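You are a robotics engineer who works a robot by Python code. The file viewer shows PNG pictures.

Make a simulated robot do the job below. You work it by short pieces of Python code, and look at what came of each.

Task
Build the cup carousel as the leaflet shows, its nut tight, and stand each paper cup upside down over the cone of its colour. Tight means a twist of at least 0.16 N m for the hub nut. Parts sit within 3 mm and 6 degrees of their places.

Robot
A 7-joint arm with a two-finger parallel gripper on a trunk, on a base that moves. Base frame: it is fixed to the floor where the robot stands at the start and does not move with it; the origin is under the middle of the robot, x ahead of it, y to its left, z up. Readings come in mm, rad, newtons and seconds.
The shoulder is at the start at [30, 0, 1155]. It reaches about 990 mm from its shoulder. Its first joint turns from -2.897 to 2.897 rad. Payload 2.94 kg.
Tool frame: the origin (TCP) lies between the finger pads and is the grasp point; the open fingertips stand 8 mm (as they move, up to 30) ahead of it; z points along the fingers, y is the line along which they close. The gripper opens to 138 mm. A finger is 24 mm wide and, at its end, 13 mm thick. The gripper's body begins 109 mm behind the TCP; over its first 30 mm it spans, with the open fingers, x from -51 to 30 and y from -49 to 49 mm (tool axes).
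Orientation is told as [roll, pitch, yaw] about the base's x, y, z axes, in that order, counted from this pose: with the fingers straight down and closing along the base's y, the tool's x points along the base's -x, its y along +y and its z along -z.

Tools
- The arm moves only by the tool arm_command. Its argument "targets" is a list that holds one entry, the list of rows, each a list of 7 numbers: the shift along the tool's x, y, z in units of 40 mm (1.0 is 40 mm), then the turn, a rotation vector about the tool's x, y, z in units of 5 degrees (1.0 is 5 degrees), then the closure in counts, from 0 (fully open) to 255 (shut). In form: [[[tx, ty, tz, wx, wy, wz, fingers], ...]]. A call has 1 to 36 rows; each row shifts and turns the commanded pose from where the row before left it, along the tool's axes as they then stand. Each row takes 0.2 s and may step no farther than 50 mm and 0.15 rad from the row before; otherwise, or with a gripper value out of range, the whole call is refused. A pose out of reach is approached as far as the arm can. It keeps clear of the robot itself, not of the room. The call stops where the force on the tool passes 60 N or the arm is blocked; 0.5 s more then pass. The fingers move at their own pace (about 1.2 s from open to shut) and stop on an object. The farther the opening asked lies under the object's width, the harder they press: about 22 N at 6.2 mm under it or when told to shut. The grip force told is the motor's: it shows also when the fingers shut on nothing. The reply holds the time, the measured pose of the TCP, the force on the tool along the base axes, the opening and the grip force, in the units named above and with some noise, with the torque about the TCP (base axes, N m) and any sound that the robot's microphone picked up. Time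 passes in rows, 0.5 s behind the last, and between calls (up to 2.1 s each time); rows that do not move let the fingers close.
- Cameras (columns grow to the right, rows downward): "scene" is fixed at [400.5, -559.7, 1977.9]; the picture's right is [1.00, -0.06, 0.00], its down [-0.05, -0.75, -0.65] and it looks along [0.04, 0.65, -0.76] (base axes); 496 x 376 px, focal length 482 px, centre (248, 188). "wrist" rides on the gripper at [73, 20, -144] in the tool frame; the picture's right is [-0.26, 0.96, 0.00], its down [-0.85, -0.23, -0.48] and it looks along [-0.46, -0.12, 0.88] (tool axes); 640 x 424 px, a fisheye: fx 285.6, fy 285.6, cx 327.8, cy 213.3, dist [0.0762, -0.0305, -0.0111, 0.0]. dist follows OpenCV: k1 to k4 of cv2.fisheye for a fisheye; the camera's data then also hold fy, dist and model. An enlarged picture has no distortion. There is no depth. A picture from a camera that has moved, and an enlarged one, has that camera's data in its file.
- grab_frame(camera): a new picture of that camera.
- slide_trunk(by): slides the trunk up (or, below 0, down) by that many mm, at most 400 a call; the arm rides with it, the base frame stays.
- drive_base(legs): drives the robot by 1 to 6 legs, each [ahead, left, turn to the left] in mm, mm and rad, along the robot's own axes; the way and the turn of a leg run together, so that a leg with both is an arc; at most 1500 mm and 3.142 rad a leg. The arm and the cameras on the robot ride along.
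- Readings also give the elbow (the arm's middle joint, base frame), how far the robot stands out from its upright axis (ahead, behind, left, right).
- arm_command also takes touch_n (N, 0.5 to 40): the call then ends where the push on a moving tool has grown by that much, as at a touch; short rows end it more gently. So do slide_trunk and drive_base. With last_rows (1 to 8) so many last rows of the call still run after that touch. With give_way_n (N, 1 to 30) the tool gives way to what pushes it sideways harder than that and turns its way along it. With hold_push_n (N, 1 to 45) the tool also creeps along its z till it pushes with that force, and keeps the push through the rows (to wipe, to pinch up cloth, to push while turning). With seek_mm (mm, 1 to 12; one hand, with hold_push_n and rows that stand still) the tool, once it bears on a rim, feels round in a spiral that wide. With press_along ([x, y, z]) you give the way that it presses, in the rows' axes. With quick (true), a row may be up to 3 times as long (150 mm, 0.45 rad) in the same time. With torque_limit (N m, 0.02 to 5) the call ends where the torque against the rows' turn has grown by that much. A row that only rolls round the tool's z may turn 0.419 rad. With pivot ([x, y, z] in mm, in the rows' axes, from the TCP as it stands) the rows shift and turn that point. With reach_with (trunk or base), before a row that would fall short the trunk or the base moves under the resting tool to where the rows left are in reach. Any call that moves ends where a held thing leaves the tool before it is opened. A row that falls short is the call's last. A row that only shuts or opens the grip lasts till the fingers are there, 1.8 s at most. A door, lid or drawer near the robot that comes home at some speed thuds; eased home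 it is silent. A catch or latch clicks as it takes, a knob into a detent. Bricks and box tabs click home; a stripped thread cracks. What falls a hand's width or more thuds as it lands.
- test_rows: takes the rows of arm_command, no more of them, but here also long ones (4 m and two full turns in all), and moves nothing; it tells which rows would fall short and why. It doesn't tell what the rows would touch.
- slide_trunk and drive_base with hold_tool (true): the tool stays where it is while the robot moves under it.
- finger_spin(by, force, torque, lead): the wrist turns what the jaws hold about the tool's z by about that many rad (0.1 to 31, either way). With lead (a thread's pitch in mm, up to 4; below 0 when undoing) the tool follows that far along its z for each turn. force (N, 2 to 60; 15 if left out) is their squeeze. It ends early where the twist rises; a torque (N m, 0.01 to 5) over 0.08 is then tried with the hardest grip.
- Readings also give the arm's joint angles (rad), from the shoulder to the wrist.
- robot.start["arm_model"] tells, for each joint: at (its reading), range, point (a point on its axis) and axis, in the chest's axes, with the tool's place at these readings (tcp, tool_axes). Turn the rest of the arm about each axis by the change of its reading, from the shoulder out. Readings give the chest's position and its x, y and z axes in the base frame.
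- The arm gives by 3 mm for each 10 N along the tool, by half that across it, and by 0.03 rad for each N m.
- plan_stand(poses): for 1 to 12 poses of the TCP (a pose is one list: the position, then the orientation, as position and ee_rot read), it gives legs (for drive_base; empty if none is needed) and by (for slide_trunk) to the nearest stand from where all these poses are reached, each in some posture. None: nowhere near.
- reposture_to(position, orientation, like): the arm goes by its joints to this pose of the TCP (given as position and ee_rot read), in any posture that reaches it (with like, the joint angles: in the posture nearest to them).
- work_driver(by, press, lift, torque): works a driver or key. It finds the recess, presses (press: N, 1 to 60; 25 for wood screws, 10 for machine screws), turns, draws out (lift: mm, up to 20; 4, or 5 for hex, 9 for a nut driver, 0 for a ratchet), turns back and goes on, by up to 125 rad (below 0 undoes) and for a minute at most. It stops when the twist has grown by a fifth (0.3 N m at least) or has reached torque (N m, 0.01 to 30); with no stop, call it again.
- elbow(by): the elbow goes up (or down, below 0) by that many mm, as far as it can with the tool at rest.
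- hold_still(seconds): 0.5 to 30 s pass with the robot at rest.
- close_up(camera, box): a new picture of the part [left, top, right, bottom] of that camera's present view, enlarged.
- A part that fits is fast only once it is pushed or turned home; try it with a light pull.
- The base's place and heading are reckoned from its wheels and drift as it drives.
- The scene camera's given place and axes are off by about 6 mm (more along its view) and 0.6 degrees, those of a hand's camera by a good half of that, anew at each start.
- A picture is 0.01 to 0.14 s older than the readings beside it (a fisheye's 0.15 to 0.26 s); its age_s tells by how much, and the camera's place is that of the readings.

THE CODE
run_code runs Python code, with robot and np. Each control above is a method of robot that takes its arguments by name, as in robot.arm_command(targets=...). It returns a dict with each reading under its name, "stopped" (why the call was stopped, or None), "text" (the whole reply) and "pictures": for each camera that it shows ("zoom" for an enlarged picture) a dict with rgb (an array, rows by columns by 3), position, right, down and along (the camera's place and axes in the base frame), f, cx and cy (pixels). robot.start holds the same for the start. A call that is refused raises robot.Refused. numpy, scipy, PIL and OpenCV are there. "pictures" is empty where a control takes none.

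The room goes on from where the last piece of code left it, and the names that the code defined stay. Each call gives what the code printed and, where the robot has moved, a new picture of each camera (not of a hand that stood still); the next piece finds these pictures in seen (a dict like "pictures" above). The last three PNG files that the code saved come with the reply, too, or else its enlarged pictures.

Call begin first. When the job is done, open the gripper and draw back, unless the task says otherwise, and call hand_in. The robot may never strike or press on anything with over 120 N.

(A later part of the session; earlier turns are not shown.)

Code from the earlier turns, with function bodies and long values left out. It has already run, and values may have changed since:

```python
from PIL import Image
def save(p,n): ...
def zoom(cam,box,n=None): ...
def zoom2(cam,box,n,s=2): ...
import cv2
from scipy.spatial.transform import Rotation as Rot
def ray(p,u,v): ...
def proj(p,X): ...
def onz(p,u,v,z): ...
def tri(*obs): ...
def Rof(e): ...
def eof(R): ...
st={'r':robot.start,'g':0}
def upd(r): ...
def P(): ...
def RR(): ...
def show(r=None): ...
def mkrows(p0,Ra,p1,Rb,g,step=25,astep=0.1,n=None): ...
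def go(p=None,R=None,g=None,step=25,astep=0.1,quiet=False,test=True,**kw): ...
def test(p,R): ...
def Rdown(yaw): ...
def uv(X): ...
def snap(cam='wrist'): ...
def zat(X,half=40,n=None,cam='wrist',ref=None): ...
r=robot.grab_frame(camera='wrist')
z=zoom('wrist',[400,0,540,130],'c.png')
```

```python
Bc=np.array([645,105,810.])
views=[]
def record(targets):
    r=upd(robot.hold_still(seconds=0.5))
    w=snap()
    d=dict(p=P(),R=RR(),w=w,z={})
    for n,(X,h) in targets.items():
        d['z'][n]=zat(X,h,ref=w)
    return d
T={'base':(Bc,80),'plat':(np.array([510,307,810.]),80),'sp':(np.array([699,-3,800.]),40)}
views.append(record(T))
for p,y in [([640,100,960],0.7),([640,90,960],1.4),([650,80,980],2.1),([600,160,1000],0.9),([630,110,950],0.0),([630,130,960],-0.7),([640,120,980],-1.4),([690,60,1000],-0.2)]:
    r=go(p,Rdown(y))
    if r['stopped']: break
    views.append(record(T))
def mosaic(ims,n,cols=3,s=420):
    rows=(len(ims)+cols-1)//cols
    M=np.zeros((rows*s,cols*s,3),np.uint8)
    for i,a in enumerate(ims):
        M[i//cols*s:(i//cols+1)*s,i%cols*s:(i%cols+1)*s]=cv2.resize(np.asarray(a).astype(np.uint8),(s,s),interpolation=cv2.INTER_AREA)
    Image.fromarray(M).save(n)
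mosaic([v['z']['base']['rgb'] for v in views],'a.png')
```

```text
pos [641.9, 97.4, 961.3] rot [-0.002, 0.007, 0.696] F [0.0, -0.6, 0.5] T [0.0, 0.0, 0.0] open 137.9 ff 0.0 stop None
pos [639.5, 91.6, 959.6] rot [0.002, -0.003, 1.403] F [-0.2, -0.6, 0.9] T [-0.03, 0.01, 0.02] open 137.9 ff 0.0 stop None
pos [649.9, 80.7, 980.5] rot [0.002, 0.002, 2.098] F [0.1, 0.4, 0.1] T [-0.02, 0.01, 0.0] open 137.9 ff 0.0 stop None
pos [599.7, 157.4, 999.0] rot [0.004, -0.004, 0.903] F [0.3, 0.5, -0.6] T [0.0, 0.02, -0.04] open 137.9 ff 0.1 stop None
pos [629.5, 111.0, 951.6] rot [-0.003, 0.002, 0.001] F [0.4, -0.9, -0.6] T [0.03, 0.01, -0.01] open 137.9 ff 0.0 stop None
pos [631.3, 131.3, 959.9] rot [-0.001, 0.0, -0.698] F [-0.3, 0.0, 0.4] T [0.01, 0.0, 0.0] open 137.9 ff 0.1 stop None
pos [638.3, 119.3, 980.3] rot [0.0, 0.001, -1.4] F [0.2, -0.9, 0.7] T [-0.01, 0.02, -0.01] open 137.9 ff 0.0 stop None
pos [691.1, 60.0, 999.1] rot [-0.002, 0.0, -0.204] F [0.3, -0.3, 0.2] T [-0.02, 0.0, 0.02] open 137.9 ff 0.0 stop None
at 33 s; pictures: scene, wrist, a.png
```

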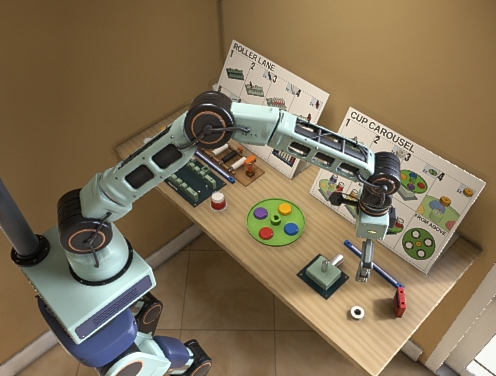

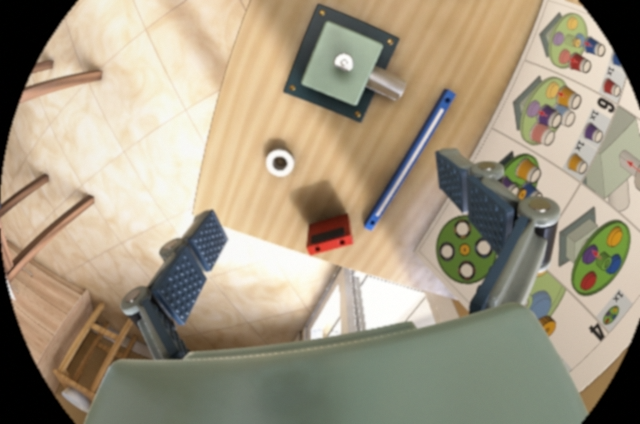

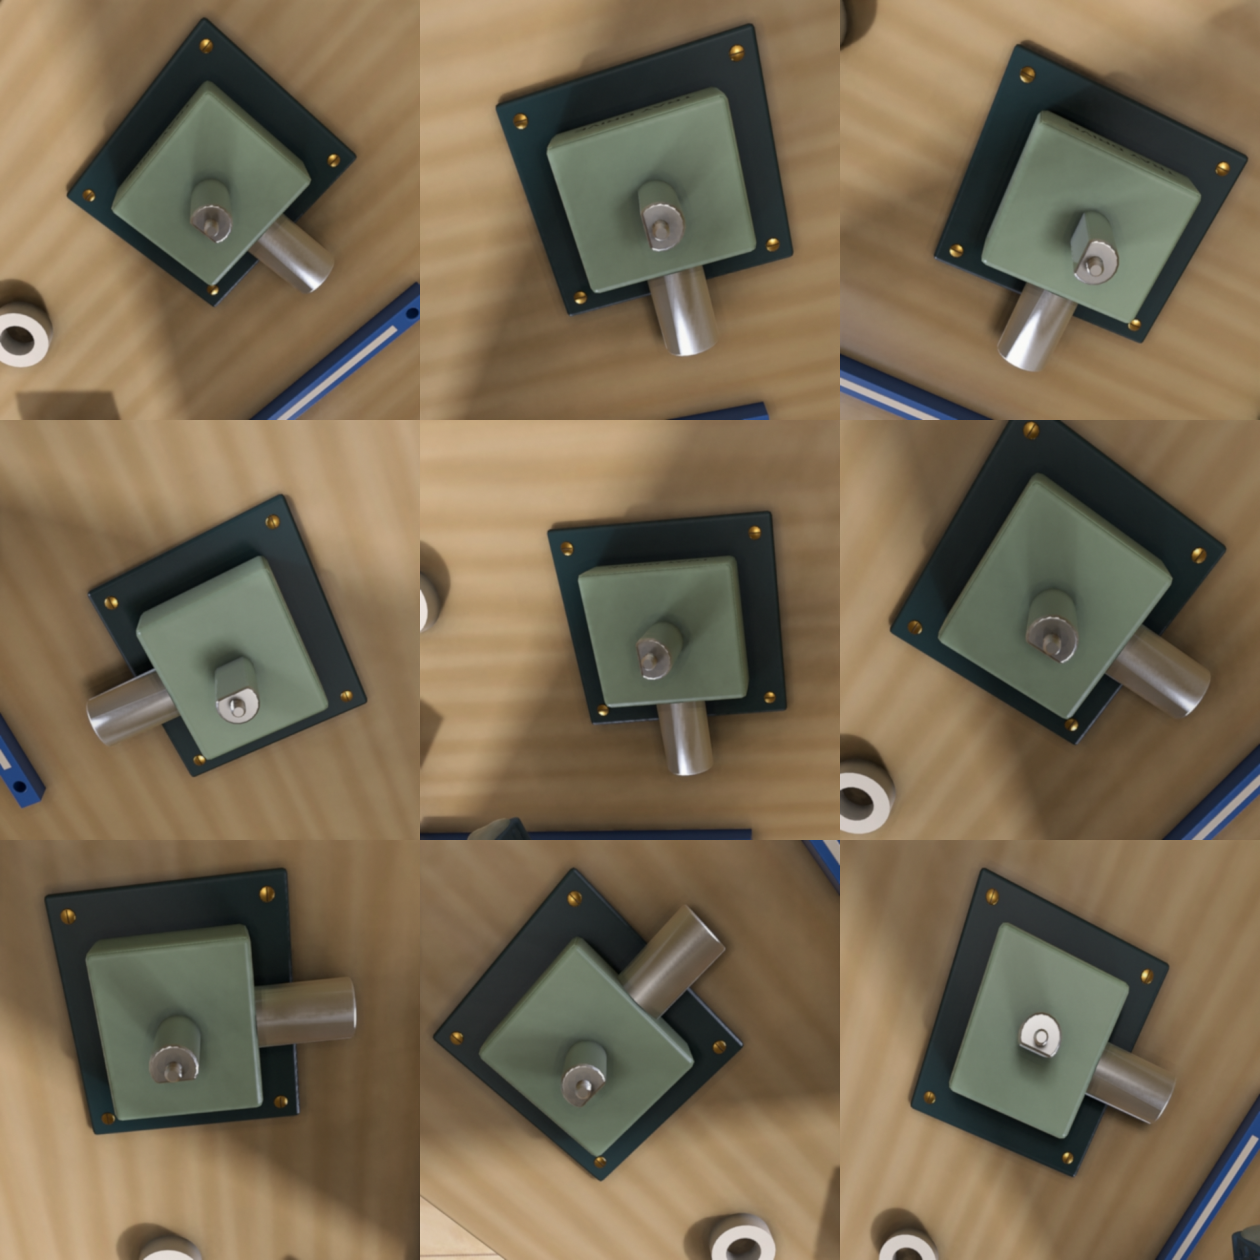

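```python
from scipy.optimize import least_squares
# screws: A front-left, B back-left, C back-right, D front-right ; E stud tip
m={0:[(206,46),(334,160),None,(89,195),(211,229)],
1:[(737,53),(772,244),(580,298),(520,121),(661,234)],
2:[(1223,169),None,(956,251),(1027,75),(1094,268)],
3:[(346,695),None,(111,602),(272,522),(237,707)],
4:[(755,532),(769,697),(602,710),(567,548),(649,662)],
5:[(1031,430),(1199,555),(1072,724),(914,627),(1052,646)],
6:[(68,916),(267,894),(281,1101),(108,1119),(173,1073)],
7:[(457,1039),(574,898),(720,1047),(600,1162),(582,1092)],
8:[(992,897),(1147,975),(1067,1158),(929,1097),(1042,1037)]}
obs=[];crops=[]
for i,l in m.items():
    z=views[i]['z']['base'];im=np.asarray(z['rgb']).astype(float);s=im.shape[0]/420
    for j,q in enumerate(l):
        if q is None: continue
        u=(q[0]-i%3*420)*s;v=(q[1]-i//3*420)*s
        if j<4:
            a,b=int(u)-15,max(int(v)-15,0); w=im[b:b+31,a:a+31]
            mk=((w[...,0]-w[...,2])>10).astype(np.uint8)
            mk=cv2.morphologyEx(mk,cv2.MORPH_CLOSE,np.ones((3,3)))
            n,lab,stt,cen=cv2.connectedComponentsWithStats(mk)
            k=1+np.argmin(np.hypot(cen[1:,0]-15,cen[1:,1]-15)+100*(stt[1:,4]<30))
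            pts=np.argwhere(lab==k)[:,::-1]; h=cv2.convexHull(pts.astype(np.int32)); M=cv2.moments(h)
            u2,v2=a+M['m10']/M['m00'],b+M['m01']/M['m00']
            if np.hypot(u2-u,v2-v)<3.5: u,v=u2,v2
            else: print('keep',i,j,u2-u,v2-v)
        obs.append((i,j,u+.5,v+.5))
def corr(z,Rt,pt,x):
    # Rt, pt: tool pose ; x: mount correction in tool axes
    z=dict(z); dR=Rt@Rot.from_rotvec(x[3:6]).as_matrix()@Rt.T
    z['position']=np.array(z['position'])+Rt@x[:3]
    for k in('right','down','along'): z[k]=dR@np.array(z[k])
    return z
X0=np.array([tri(*[(views[i]['z']['base'],u,v) for i,j,u,v in obs if j==k])[0] for k in range(5)]);print(X0)
def res(x):
    X=x[6:].reshape(-1,3);o=[]
    for i,j,u,v in obs:
        z=corr(views[i]['z']['base'],views[i]['R'],views[i]['p'],x)
        o+=list((proj(z,X[j])-[u,v])/z['f']*320)
    return np.r_[o,x[:3]/3*0.4,x[3:6]/0.006*0.4]
x0=np.r_[np.zeros(6),X0.ravel()]
print('rms0',np.sqrt(np.mean(res(x0)**2)))
s=least_squares(res,x0,x_scale=np.r_[[1]*3,[.003]*3,[1]*15]);print(s.x[:6],np.sqrt(np.mean(s.fun**2)));print(s.x[6:].reshape(-1,3).round(1))
rr=s.fun[:-6].reshape(-1,2)
for i in range(9): print(i,np.round([rr[k] for k,o in enumerate(obs) if o[0]==i],1).tolist())
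print(np.sqrt(np.diag(np.linalg.inv(s.jac.T@s.jac)))[:9]*0.4)
for v in views: print((v['R'].T@(v['w']['position']-v['p'])).round(1),(v['R'].T@v['w']['along']).round(4))
```

```text
[[565.3 118.4 795. ]
 [628.3 173.1 795.8]
 [691.2 102.2 794.6]
 [627.2  46.9 795.4]
 [628.5 110.1 868.1]]
rms0 1.9063283323760545
[-1.62706592 -0.68183042  0.91313066 -0.00742101 -0.00543984 -0.00172138] 0.5878310874411241
[[567.5 119.6 802.1]
 [629.8 173.6 801.8]
 [690.4 103.8 801.5]
 [628.   49.9 802. ]
 [629.1 111.4 873. ]]
0 [[0.7, -0.5], [0.5, -0.5], [0.4, -0.5], [0.8, -0.5]]
1 [[-0.0, 0.8], [-0.2, 0.5], [-0.1, 0.5], [0.0, 0.7], [-0.0, -0.4]]
2 [[-0.8, -0.7], [-1.1, -0.4], [-1.1, -0.7], [-0.4, -0.9]]
3 [[0.4, 0.7], [0.3, 0.8], [0.4, 0.9], [1.4, 1.6]]
4 [[0.1, -0.1], [0.2, -0.1], [0.0, -0.1], [0.0, -0.1], [-0.1, 0.2]]
5 [[-1.1, -0.5], [-1.0, -0.4], [-1.1, -0.4], [-1.2, -0.3], [-1.2, -0.2]]
6 [[0.9, 0.5], [0.6, 0.6], [0.4, -0.2], [0.6, -0.0], [1.4, 0.6]]
7 [[-0.6, 0.1], [-0.3, -0.1], [-0.5, -0.3], [-0.5, -0.1], [0.7, -0.4]]
8 [[0.3, -0.1], [0.3, -0.0], [0.4, -0.1], [0.5, -0.0], [0.2, 0.3]]
[6.69401582e-01 5.36030884e-01 2.97955460e+00 1.64218724e-03
 2.03908134e-03 1.49994739e-03 1.70123864e-01 1.69715034e-01
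 3.08787924e+00]
[  71.2   18.9 -145.6] [-0.4578 -0.1236  0.8804]
[  73.    21.5 -145.1] [-0.4595 -0.1254  0.8792]
[  72.3   20.5 -144.8] [-0.4602 -0.1224  0.8794]
[  72.7   19.3 -143.4] [-0.4589 -0.124   0.8798]
[  71.8   20.9 -145.1] [-0.4589 -0.1255  0.8796]
[  72.6   21.1 -143.1] [-0.4616 -0.1252  0.8782]
[  74.6   19.  -146.7] [-0.4599 -0.125   0.8792]
[  73.9   20.4 -144.6] [-0.4609 -0.1253  0.8785]
[  73.1   20.2 -145. ] [-0.4592 -0.1257  0.8794]
at 33 s; pictures: none, as the robot has not moved
```

```python
prev=None
for i in range(8):
    r=upd(robot.hold_still(seconds=0.5)); z=zoom('wrist',[300,20,380,100])
    g=cv2.cvtColor(np.asarray(z['rgb']).astype(np.uint8),cv2.COLOR_RGB2GRAY).astype(np.float32)
    if prev is None: prev=g
    sh=cv2.phaseCorrelate(prev,g)[0]
    print(r['t'],r['position'],r['ee_rot'],z['position'],z['along'],np.round(np.array(sh)/z['f']*320,2),r['joint angles'],r['robot x, y, heading'])
```

```text
33.8 [691.1, 60.2, 999.1] [-0.002, -0.002, -0.208] [ 623.4   95.3 1143.8] [ 0.425  -0.2192 -0.8782] [-0.  0.] [0.447, 0.848, -0.51, 1.196, 0.401, 1.194, -0.049] [51.9, 57.9, 0.701]
34.3 [691.1, 60.2, 999.0] [-0.002, -0.002, -0.208] [ 623.4   95.3 1143.8] [ 0.425  -0.2192 -0.8783] [0.02 0.02] [0.447, 0.848, -0.51, 1.194, 0.401, 1.194, -0.049] [51.9, 57.9, 0.701]
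34.8 [691.1, 60.2, 999.0] [-0.002, -0.002, -0.208] [ 623.4   95.3 1143.8] [ 0.4249 -0.2192 -0.8783] [0.01 0.03] [0.447, 0.848, -0.51, 1.194, 0.401, 1.194, -0.049] [51.9, 57.9, 0.701]
35.3 [691.1, 60.2, 999.0] [-0.002, -0.002, -0.208] [ 623.4   95.3 1143.8] [ 0.4249 -0.2192 -0.8783] [0.01 0.03] [0.447, 0.848, -0.51, 1.194, 0.401, 1.194, -0.049] [51.9, 57.9, 0.701]
35.8 [691.1, 60.2, 999.0] [-0.002, -0.002, -0.208] [ 623.4   95.3 1143.8] [ 0.425  -0.2192 -0.8783] [0.   0.02] [0.447, 0.848, -0.51, 1.194, 0.401, 1.194, -0.049] [51.9, 57.9, 0.701]
36.3 [691.1, 60.2, 999.0] [-0.002, -0.002, -0.208] [ 623.4   95.3 1143.8] [ 0.425  -0.2193 -0.8783] [0.   0.01] [0.447, 0.848, -0.51, 1.194, 0.401, 1.194, -0.049] [51.9, 57.9, 0.701]
36.8 [691.1, 60.2, 999.1] [-0.002, -0.002, -0.208] [ 623.5   95.3 1143.8] [ 0.425  -0.2192 -0.8782] [-0.01  0.  ] [0.447, 0.848, -0.51, 1.194, 0.401, 1.194, -0.049] [51.9, 57.9, 0.701]
37.4 [691.1, 60.2, 999.0] [-0.002, -0.002, -0.208] [ 623.5   95.3 1143.8] [ 0.425  -0.2192 -0.8782] [-0.01 -0.  ] [0.447, 0.848, -0.51, 1.194, 0.401, 1.194, -0.049] [51.9, 57.9, 0.701]
at 37 s; pictures: scene, wrist, 097_zoom.png, 099_zoom.png, 101_zoom.png
```

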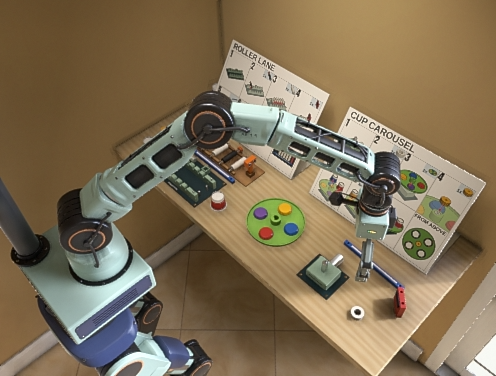

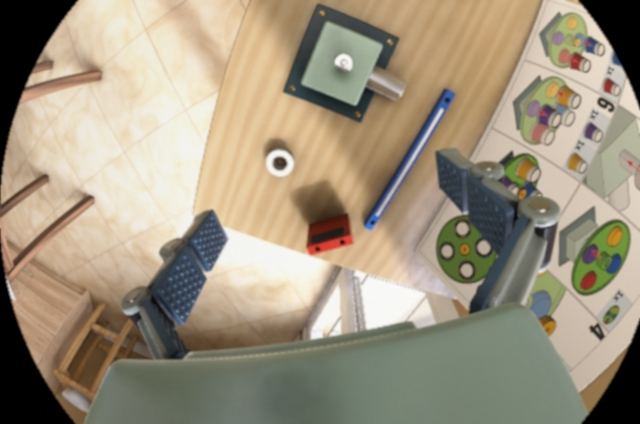

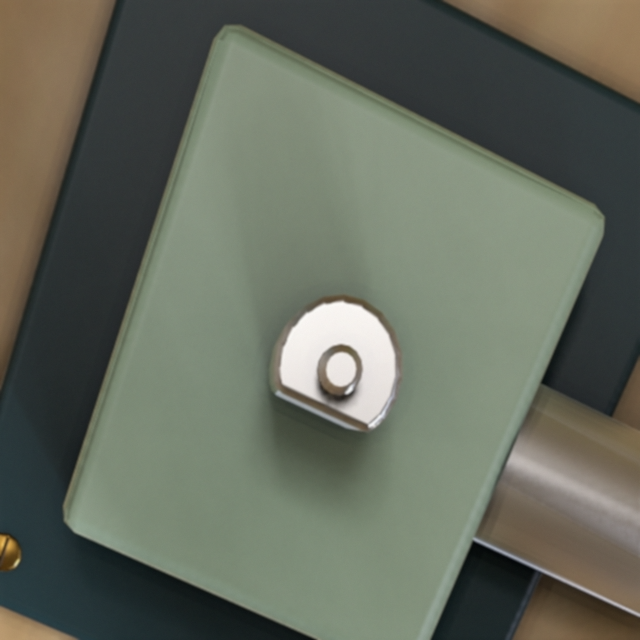

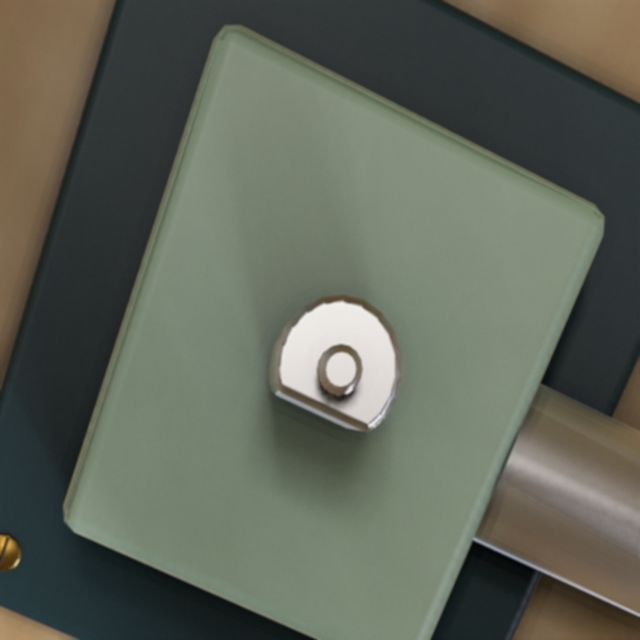

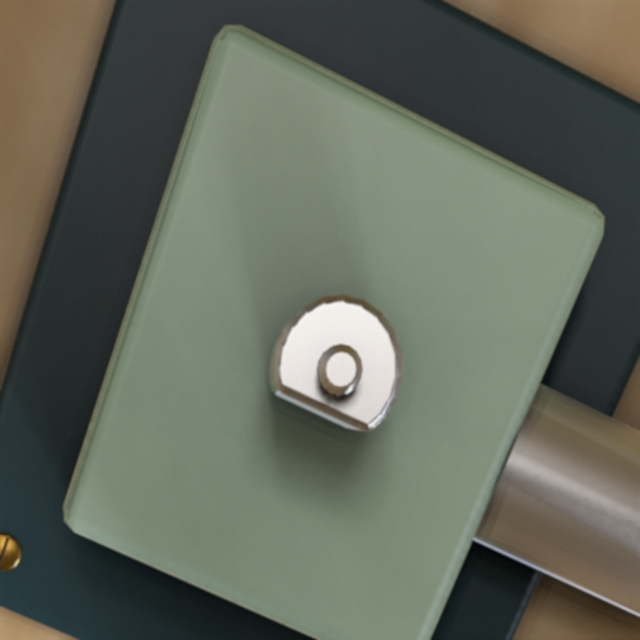

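```python
cp=np.mean([v['R'].T@(v['w']['position']-v['p']) for v in views],0)
cR=Rot.from_matrix([v['R'].T@np.c_[v['w']['right'],v['w']['down'],v['w']['along']] for v in views]).mean().as_matrix()
print(cp,cR)
def blend(z,Rt,pt,a,b):
    z=dict(z); Rc=np.c_[z['right'],z['down'],z['along']]; Rc=Rot.from_matrix(Rc).as_matrix(); R2=Rt@cR
    w=Rot.from_matrix(Rc.T@R2).as_rotvec(); Rn=Rc@Rot.from_rotvec(w*b).as_matrix()
    z['position']=(1-a)*np.array(z['position'])+a*(pt+Rt@cp)
    z['right'],z['down'],z['along']=Rn.T
    return z
for a,b in [(0,0),(.5,.5),(1,1),(1,0),(0,1),(.5,0)]:
    def res(x):
        X=x[6:].reshape(-1,3);o=[]
        for i,j,u,v in obs:
            z=corr(blend(views[i]['z']['base'],views[i]['R'],views[i]['p'],a,b),views[i]['R'],views[i]['p'],x)
            o+=list((proj(z,X[j])-[u,v])/z['f']*320)
        return np.r_[o,x[:3]/3*0.8,x[3:6]/0.006*0.8]
    s=least_squares(res,x0,x_scale=np.r_[[1]*3,[.003]*3,[1]*15]);print(a,b,s.x[:6].round(4),np.sqrt(np.mean(s.fun**2)).round(3),s.x[-3:].round(1),s.x[8].round(1))
```

```text
[  72.79327101   20.20361199 -144.82985882] [[-2.62098279e-01 -8.48540318e-01 -4.59656199e-01]
 [ 9.65041171e-01 -2.30543071e-01 -1.24681316e-01]
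 [-1.73427661e-04 -4.76265915e-01  8.79301284e-01]]
0 0 [-1.8254e+00 -2.3380e-01  2.5590e-01 -6.0000e-03 -4.9000e-03 -1.2000e-03] 0.595 [629.1 111.4 873.8] 802.8
0.5 0.5 [-1.5745e+00  2.5510e-01  2.1710e-01 -4.0000e-03 -5.9000e-03 -9.0000e-04] 0.384 [629.2 111.3 873.8] 802.9
1 1 [-1.2228e+00  7.2350e-01  1.8870e-01 -2.1000e-03 -7.2000e-03 -5.0000e-04] 0.499 [629.4 111.1 873.8] 802.8
1 0 [ 1.740e-01  9.124e-01  4.298e-01 -1.300e-03 -1.160e-02  4.000e-04] 0.651 [629.2 110.9 873.5] 803.2
0 1 [-3.2488e+00 -4.1930e-01  1.6000e-02 -6.8000e-03 -4.0000e-04 -2.2000e-03] 0.589 [629.3 111.7 874.1] 802.4
0.5 0 [-8.673e-01  3.486e-01  3.370e-01 -3.600e-03 -8.200e-03 -4.000e-04] 0.464 [629.1 111.2 873.7] 803.1
at 37 s; pictures: none, as the robot has not moved
```

```python
XC=np.array([-1.55,0.3,0.2,-0.0038,-0.006,-0.0009])
def fix(z,Rt=None,pt=None):
    if Rt is None: Rt,pt=RR(),P()
    return corr(blend(z,Rt,pt,.55,.55),Rt,pt,XC)
def vz(i,n): return fix(views[i]['z'][n],views[i]['R'],views[i]['p'])
def projN(p,X):
    d=X-np.array(p['position']); c=np.stack([d@p['right'],d@p['down'],d@p['along']],-1)
    if p.get('model')=='fisheye':
        r=np.hypot(c[...,0],c[...,1]); t=np.arctan2(r,c[...,2]); k=p['dist']
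        td=t*(1+k[0]*t**2+k[1]*t**4+k[2]*t**6)
        return np.stack([p['cx']+p['f']*td*c[...,0]/r,p['cy']+p['f']*td*c[...,1]/r],-1)
    return np.stack([p['cx']+p['f']*c[...,0]/c[...,2],p['cy']+p['f']*c[...,1]/c[...,2]],-1)
def ortho(p,C,half,N=420,grid=5,circ=()):
    # x to the right, y up
    s=2*half/N; xs=(np.arange(N)+.5)*s-half
    X=np.zeros((N,N,3)); X[...,0]=C[0]+xs[None,:]; X[...,1]=C[1]-xs[:,None]; X[...,2]=C[2]
    q=(projN(p,X)-.5).astype(np.float32)
    im=cv2.remap(np.asarray(p['rgb']).astype(np.uint8),q[...,0],q[...,1],cv2.INTER_CUBIC)
    if grid:
        o=im.copy()
        for k in np.arange(-int(half/grid),int(half/grid)+1):
            c=int(round(N/2+k*grid/s-.5)); col=(255,0,0) if k==0 else (0,255,255)
            cv2.line(o,(c,0),(c,N),col,1);cv2.line(o,(0,c),(N,c),col,1)
        im=cv2.addWeighted(o,.35,im,.65,0)
    for r in circ: cv2.circle(im,(int((N/2-.5)*16),int((N/2-.5)*16)),int(r/s*16),(255,0,255),1,cv2.LINE_AA,4)
    return im
mosaic([ortho(vz(i,'base'),[629.2,111.3,865],15) for i in range(9)],'a.png')
mosaic([ortho(vz(i,'sp'),[690,2,812],30) for i in range(9)],'b.png')
mosaic([ortho(vz(i,'plat'),[510,305,828],30) for i in range(9)],'c.png')
```

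```text
at 37 s; pictures: a.png, b.png, c.png
```

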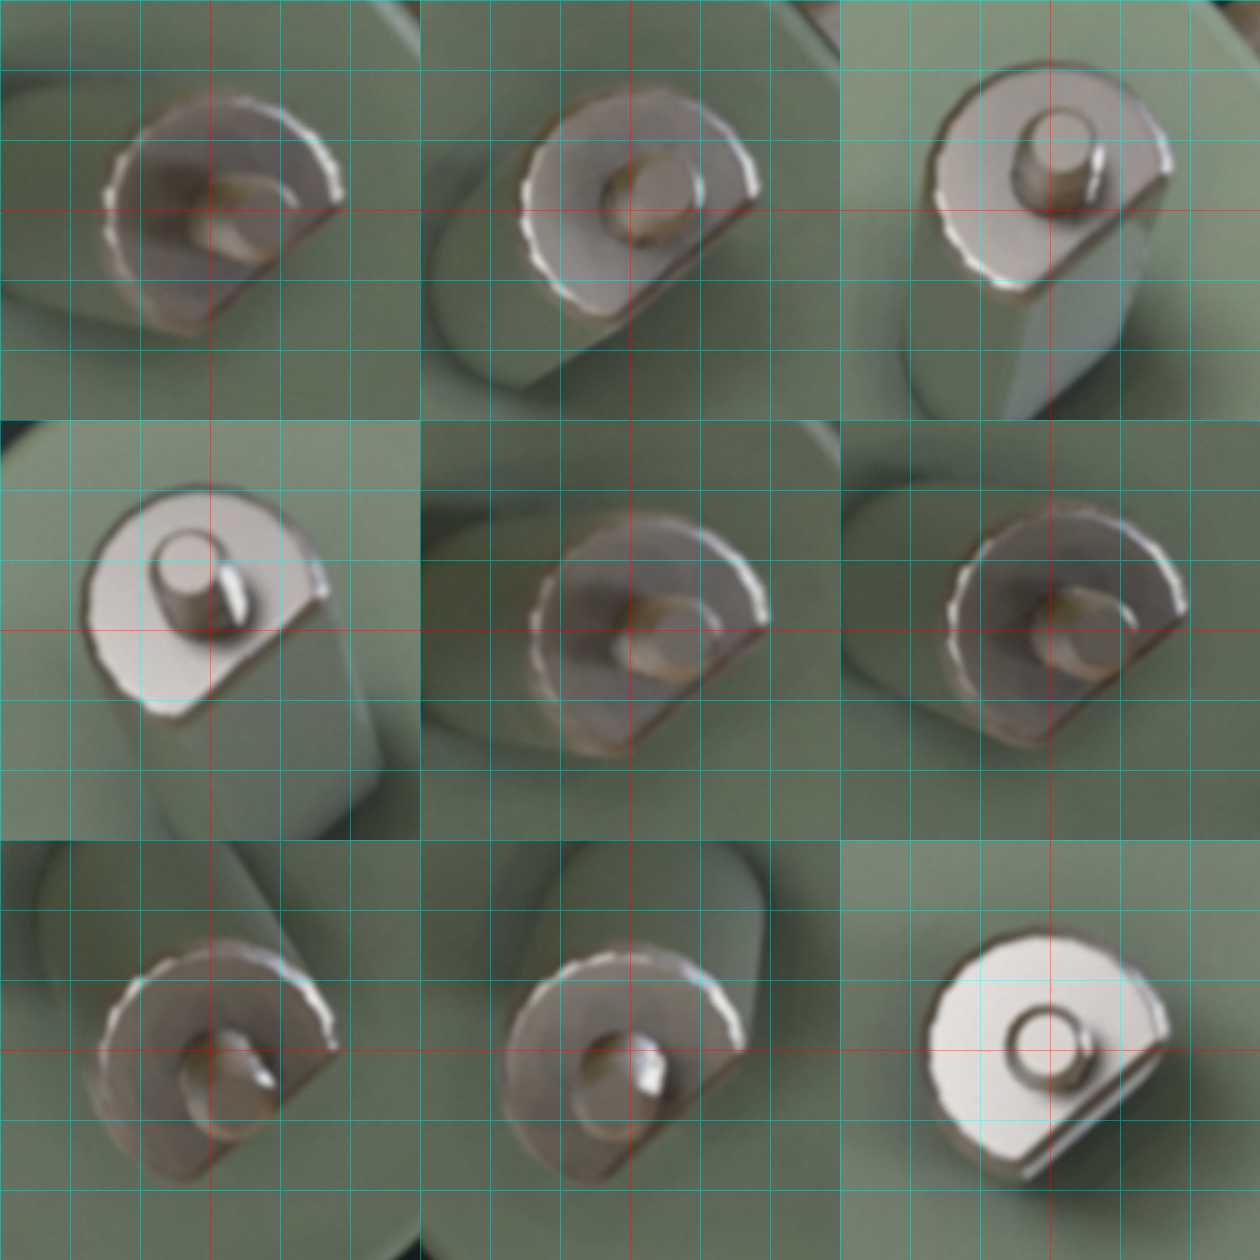

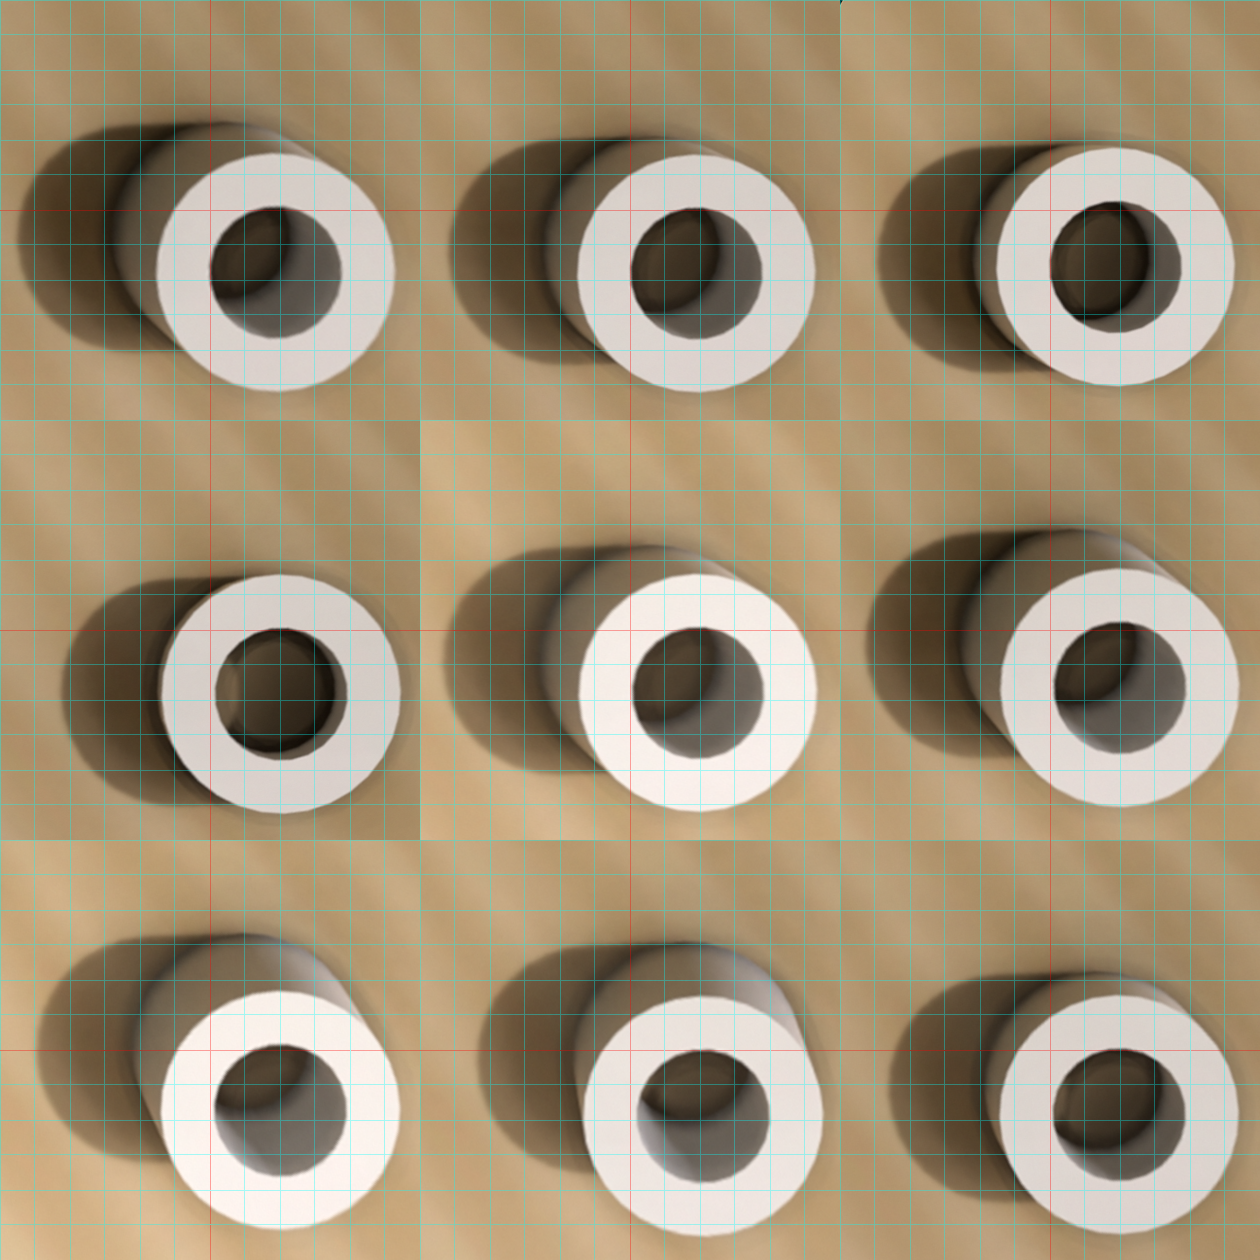

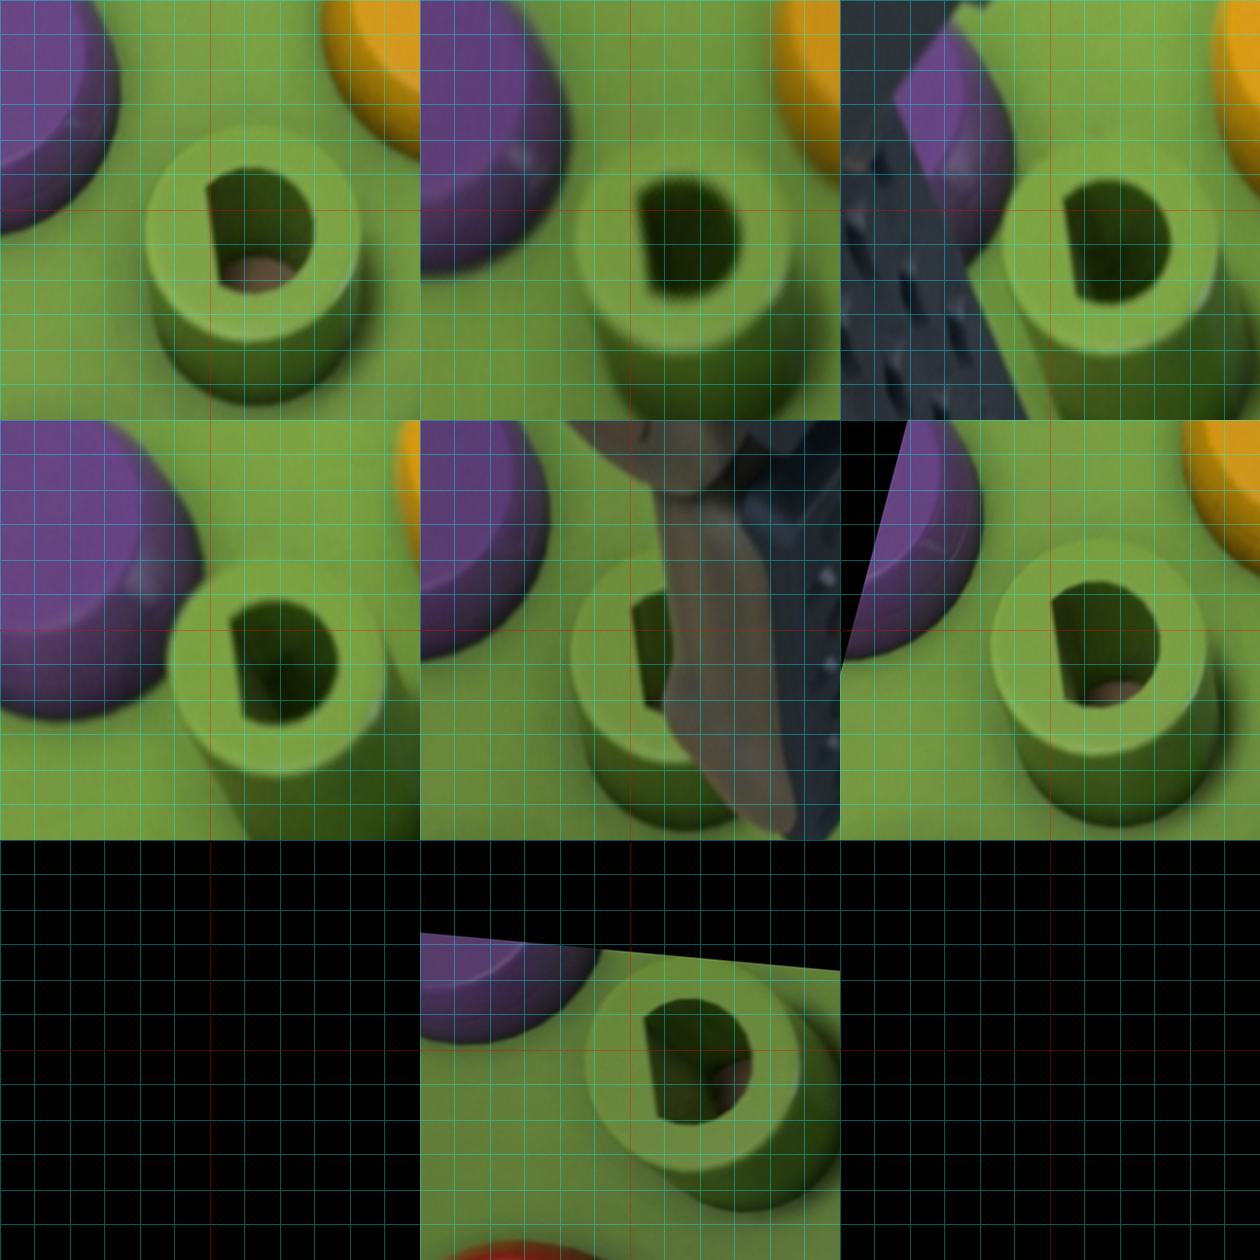

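```python
def grip(g,n=1):
    st['g']=g
    r=upd(robot.arm_command(targets=[[[0,0,0,0,0,0,g]]*n])); return r
tab=[]
ims=[]
for g in [60,100,130,160,180,195,215,255]:
    r=grip(g); tab.append((g,r['opening'])); print(g,r['opening'],r['finger_force'],r['position'])
    if g in(160,195,255): ims.append(zoom('wrist',[250,110,410,270])['rgb'])
mosaic(ims,'a.png')
```

```text
60 105.9 0.1 [691.1, 60.2, 999.0]
100 84.2 0.0 [691.1, 60.2, 999.0]
130 68.0 0.0 [691.1, 60.2, 999.0]
160 50.8 0.0 [691.1, 60.2, 999.0]
180 40.9 0.2 [691.1, 60.2, 999.0]
195 32.0 0.1 [691.1, 60.2, 999.0]
215 22.0 0.1 [691.1, 60.2, 999.0]
255 0.0 17.3 [691.1, 60.2, 999.1]
at 43 s; pictures: scene, wrist, a.png
```

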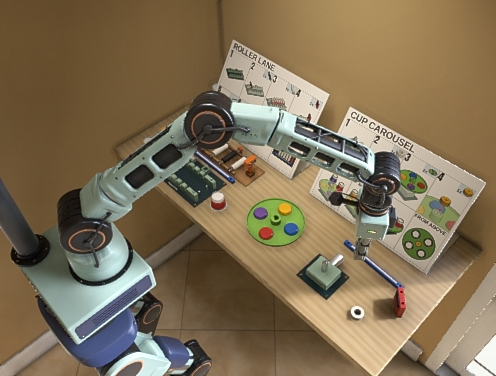

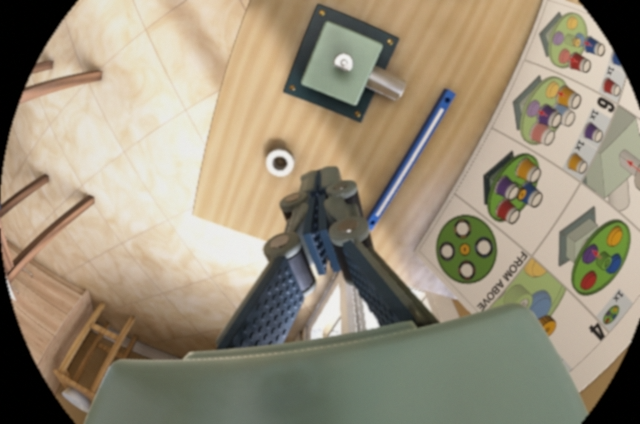

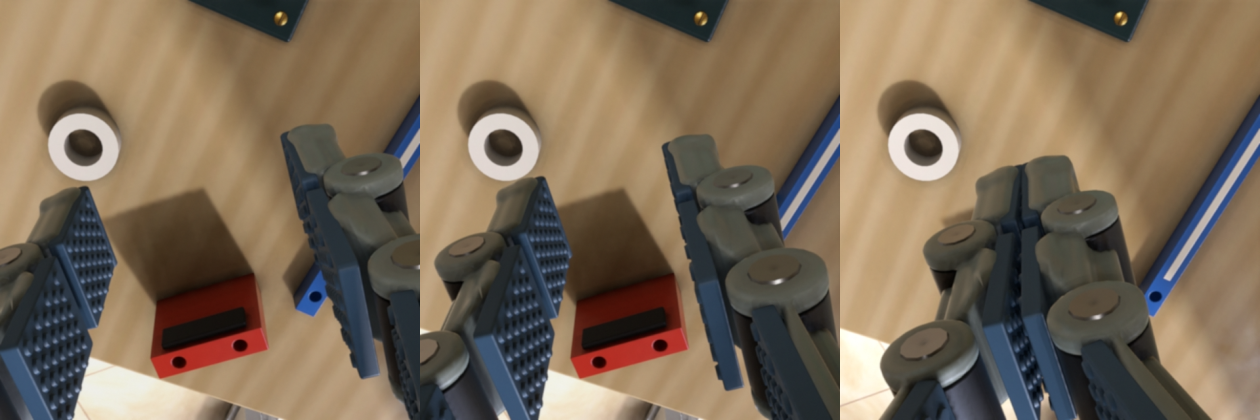

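```python
def cnt(w): return float(np.clip((138-w)/0.541,0,255))
def toolcam(z):
    z=dict(z); dR=Rot.from_rotvec(XC[3:]).as_matrix(); Rc=dR@cR
    z['position']=cp+XC[:3]; z['right'],z['down'],z['along']=Rc.T; return z
zt_=toolcam(zoom('wrist',[250,110,410,270]))
k=640/420
def onplane(p,u,v,ax,val):
    o,d=ray(p,u,v); return (o+d*(val-o[ax])/d[ax]).round(1)
print('closed',onplane(zt_,181*k,163*k,0,12))
for nm,q,w in [('32 L front',(121,177),-16),('32 L rear',(150,253),-16),('51 L front',(87,187),-25.4),('51 L rear',(116,262),-25.4)]:
    print(nm,onplane(zt_,q[0]*k,q[1]*k,1,w))
print('32 R front',onplane(zt_,242*k,143*k,0,12),'51 R',onplane(zt_,281*k,134*k,0,12))
SP=np.array([699.9,-6.8,812.5]);SH=np.array([629.2,111.3,873.8])
YS=0.3
go([SP[0],SP[1],900],Rdown(YS),g=cnt(52))
go([SP[0],SP[1],858],Rdown(YS),step=15)
z=fix(zat(SP,50,'a.png'))
Image.fromarray(ortho(z,SP,30,N=600,circ=(17,9.4))).save('b.png')
```

```text
closed [12.  -0.7 28.8]
32 L front [ 13.6 -16.   25.3]
32 L rear [-10.6 -16.   28.5]
51 L front [ 13.2 -25.4  25.8]
51 L rear [ -9.9 -25.4  26.7]
32 R front [12.  15.7 31.9] 51 R [12.  25.9 31. ]
pos [699.5, -5.1, 899.5] rot [0.0, 0.001, 0.305] F [0.1, -0.5, -0.7] T [-0.01, -0.02, -0.02] open 51.5 ff 0.0 stop None
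pos [699.3, -7.6, 858.2] rot [0.0, 0.002, 0.303] F [-0.3, -0.2, 0.0] T [0.03, -0.03, -0.01] open 51.5 ff 0.1 stop None
at 46 s; pictures: scene, wrist, a.png, b.png
```

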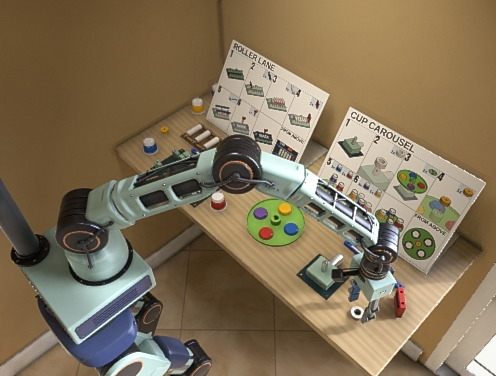

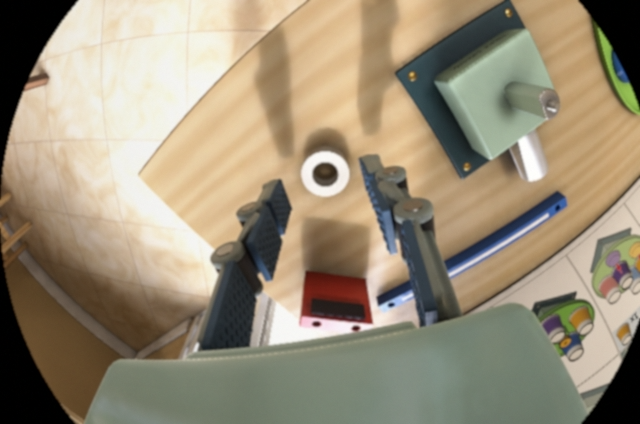

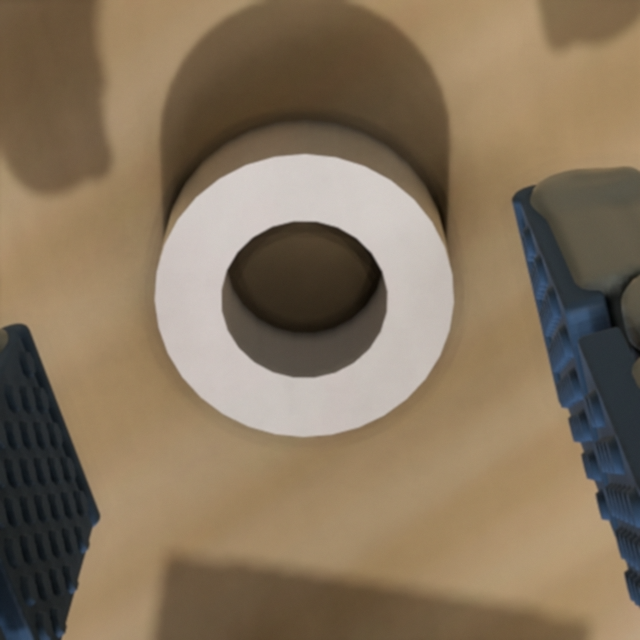

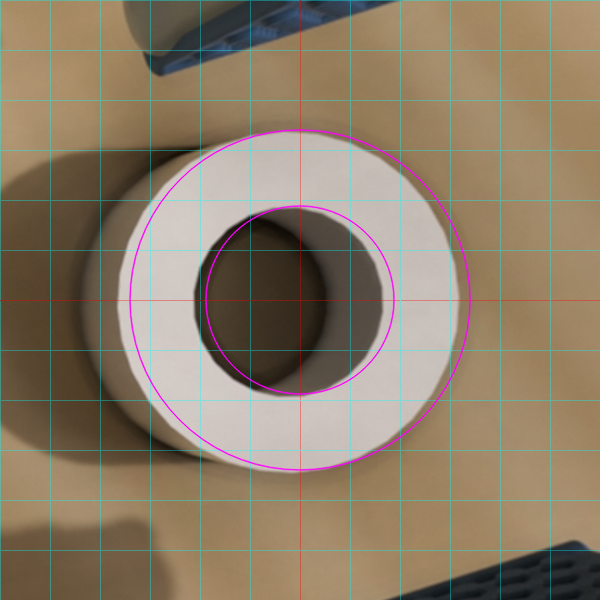

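```python
st['pc']=P();st['Rc']=RR()
def sync(gain=1.0):
    st['pc']=st['pc']+gain*(P()-st['pc'])
    w=Rot.from_matrix(st['Rc'].T@RR()).as_rotvec(); st['Rc']=st['Rc']@Rot.from_rotvec(w*gain).as_matrix()
def go(p=None,R=None,g=None,step=25,astep=0.1,quiet=False,tail=0,gain=0.3,**kw):
    if g is not None: st['g']=g
    p=st['pc'] if p is None else np.array(p,float); R=st['Rc'] if R is None else R
    rows=mkrows(st['pc'],st['Rc'],p,R,st['g'],step,astep)+[[0,0,0,0,0,0,st['g']]]*tail
    for i in range(0,len(rows),36):
        r=upd(robot.arm_command(targets=[rows[i:i+36]],**kw))
        if r['stopped']: break
    st['pc']=p.copy();st['Rc']=R.copy()
    far=np.linalg.norm(P()-p)>4
    sync(1.0 if (r['stopped'] or far or 'hold_push_n' in kw or 'give_way_n' in kw) else gain)
    if not quiet or r['stopped'] or far: show()
    if far and not r['stopped']: print('FAR from aim',(P()-p).round(1))
    return r
def fixc(z): # camera pose from tracked tool pose
    return corr(blend(z,st['Rc'],st['pc'],.75,.75),st['Rc'],st['pc'],XC)
SP=np.array([699.2,-6.9,812.5])
go([SP[0],SP[1],836],Rdown(YS),step=10)
r=go([SP[0],SP[1],818],Rdown(YS),step=1,touch_n=3); print(r['text'])
```

```text
pos [701.2, -7.9, 835.5] rot [0.0, 0.002, 0.293] F [0.0, 0.0, 0.8] T [0.04, 0.01, -0.02] open 51.5 ff 0.1 stop None
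pos [699.3, -8.3, 830.1] rot [0.0, 0.002, 0.293] F [0.2, -0.5, 0.1] T [-0.03, -0.02, -0.01] open 51.5 ff 0.0 stop stopped in row 10: the force on the tool changed by as much as was asked; the commanded pose now lies on the row's line, as far along as the tool got
t: 49.1
position: [699.3, -8.3, 830.1]
ee_rot: [0.0, 0.002, 0.293]
wrist_force: [0.2, -0.5, 0.1]
ft_torque: [-0.03, -0.02, -0.01]
opening: 51.5
finger_force: 0.0
joint angles: [0.66, 1.108, -0.326, 1.159, 0.365, 0.929, -0.63]
elbow: [411.6, 77.9, 1285.1]
joints allow a turn about the tool's z of: [4.014, -2.967]
trunk travel left (down, up): [-375.0, 79.0]
robot x, y, heading: [51.9, 57.9, 0.701]
stands out: [506.0, 283.0, 301.0, 521.0]
chest position: [53.5, 59.0, 1154.2]
chest axes: [[0.766, 0.6429, 0.0], [-0.6429, 0.766, 0.0], [-0.0001, 0.0, 1.0]]
stopped in row 10: the force on the tool changed by as much as was asked; the commanded pose now lies on the row's line, as far along as the tool got
at 49 s; pictures: scene, wrist
```

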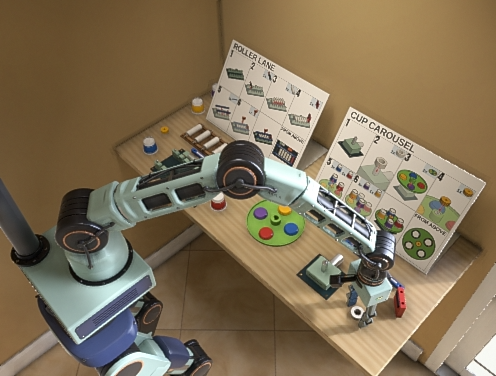

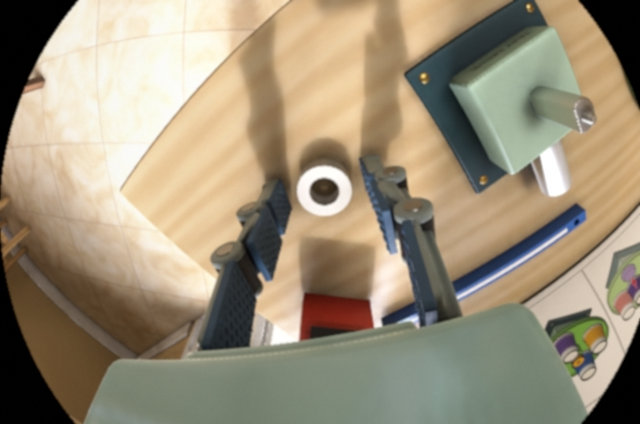

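```python
def fitcirc(pts):
    pts=np.array(pts,float)
    for it in range(4):
        A=np.c_[2*pts,np.ones(len(pts))]; s=np.linalg.lstsq(A,(pts**2).sum(1),rcond=None)[0]
        c=s[:2]; r=np.sqrt(s[2]+c@c); e=np.linalg.norm(pts-c,axis=1)-r
        k=np.abs(e)<max(0.15,2*np.median(np.abs(e))*1.48); 
        if k.sum()>8: pts=pts[k]
    return c,r,float(np.std(e)),len(pts)
def edgecirc(p,C,r0,dr=2.5,sign=0,chan=None,angs=None):
    # circle on the plane z=C[2] of p's frame
    im=cv2.GaussianBlur(np.asarray(p['rgb']).astype(np.float32),(0,0),1.0)
    g=im.mean(2) if chan is None else im@np.array(chan,np.float32)
    C=np.array(C,float)
    for it in range(2):
        a=np.radians(np.arange(0,360,4) if angs is None else angs); rs=np.arange(r0-dr,r0+dr,0.05)
        X=np.zeros((len(a),len(rs),3));X[...,0]=C[0]+np.cos(a)[:,None]*rs;X[...,1]=C[1]+np.sin(a)[:,None]*rs;X[...,2]=C[2]
        q=(projN(p,X)-.5).astype(np.float32); v=cv2.remap(g,q[...,0],q[...,1],cv2.INTER_LINEAR)
        d=v[:,4:]-v[:,:-4]; d=np.abs(d) if sign==0 else d*sign
        k=d.argmax(1)+2; pts=X[np.arange(len(a)),k,:2]
        c,r,e,n=fitcirc(pts); C[:2]=c; r0=r; dr=min(dr,1.5)
    return C.round(2),round(r,2),round(e,2),n
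go(st['pc']+[0,0,3],Rdown(YS))
z=zoom('wrist',[275,135,375,235],'a.png')
h=st['pc'][2]-812.5
print(h,edgecirc(toolcam(z),[0,0,h],9.4,sign=1),edgecirc(toolcam(z),[0,0,h],17,sign=-1))
```

```text
pos [698.1, -7.6, 832.0] rot [-0.004, -0.006, 0.306] F [-1.0, 0.1, -0.5] T [-0.01, -0.03, -0.01] open 51.5 ff 0.0 stop None
20.269999999999982 (array([-0.93, -0.24, 20.27]), np.float64(9.6), 0.03, 90) (array([-0.92, -0.23, 20.27]), np.float64(17.3), 0.04, 90)
at 50 s; pictures: scene, wrist, a.png
```

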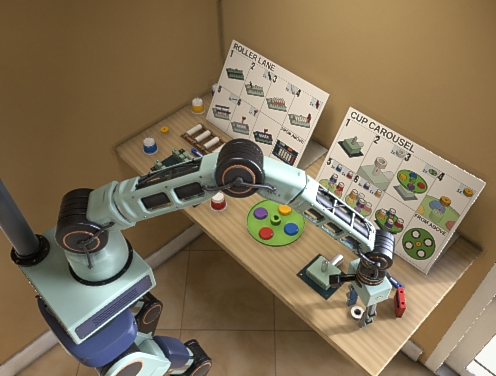

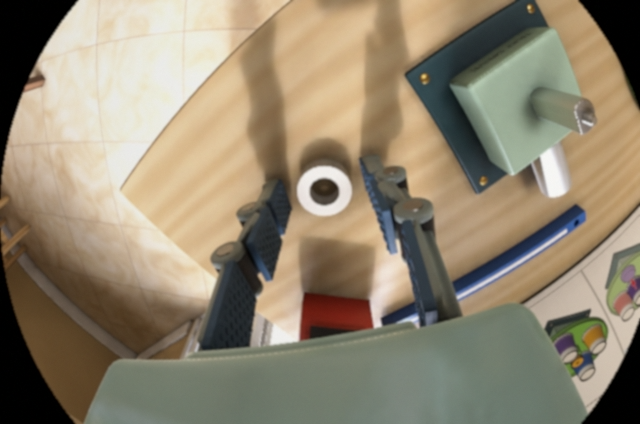

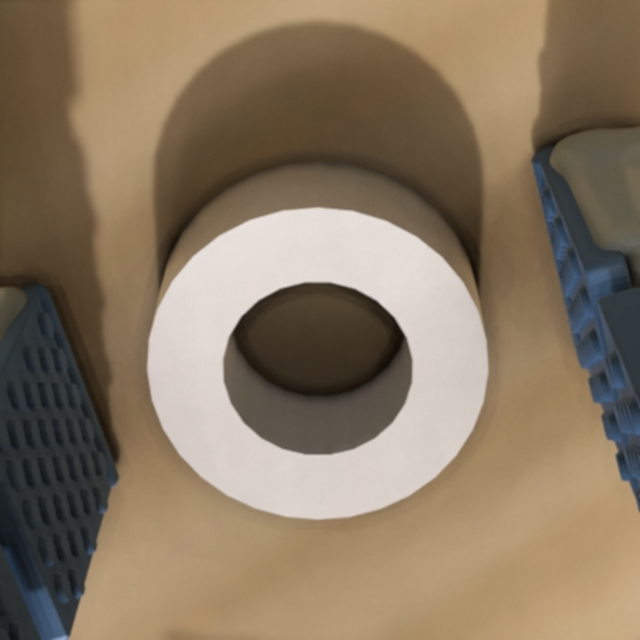

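```python
r=grip(cnt(27)); show()
go(st['pc']+[0,0,30],step=8)
go([SP[0],SP[1],935])
z=zoom('wrist',[275,135,375,235],'a.png')
for h in (16,17.5,19): print(h,edgecirc(toolcam(z),[0,0,h],9.4,sign=1))
```

```text
pos [698.2, -7.6, 831.7] rot [-0.004, -0.006, 0.306] F [0.2, 0.0, 0.1] T [-0.01, 0.02, 0.01] open 33.4 ff 21.7 stop None
pos [699.6, -8.1, 862.1] rot [-0.004, -0.006, 0.306] F [-0.1, -0.3, -0.5] T [0.02, 0.0, 0.0] open 33.4 ff 21.0 stop None
pos [697.7, -6.4, 933.5] rot [-0.004, -0.006, 0.306] F [-0.2, 0.1, -0.9] T [0.0, 0.02, -0.03] open 33.4 ff 21.4 stop None
16 (array([ 2.08,  0.28, 16.  ]), np.float64(9.19), 0.03, 90)
17.5 (array([ 1.43,  0.09, 17.5 ]), np.float64(9.28), 0.03, 90)
19 (array([ 0.79, -0.1 , 19.  ]), np.float64(9.37), 0.03, 90)
at 53 s; pictures: scene, wrist, a.png
```

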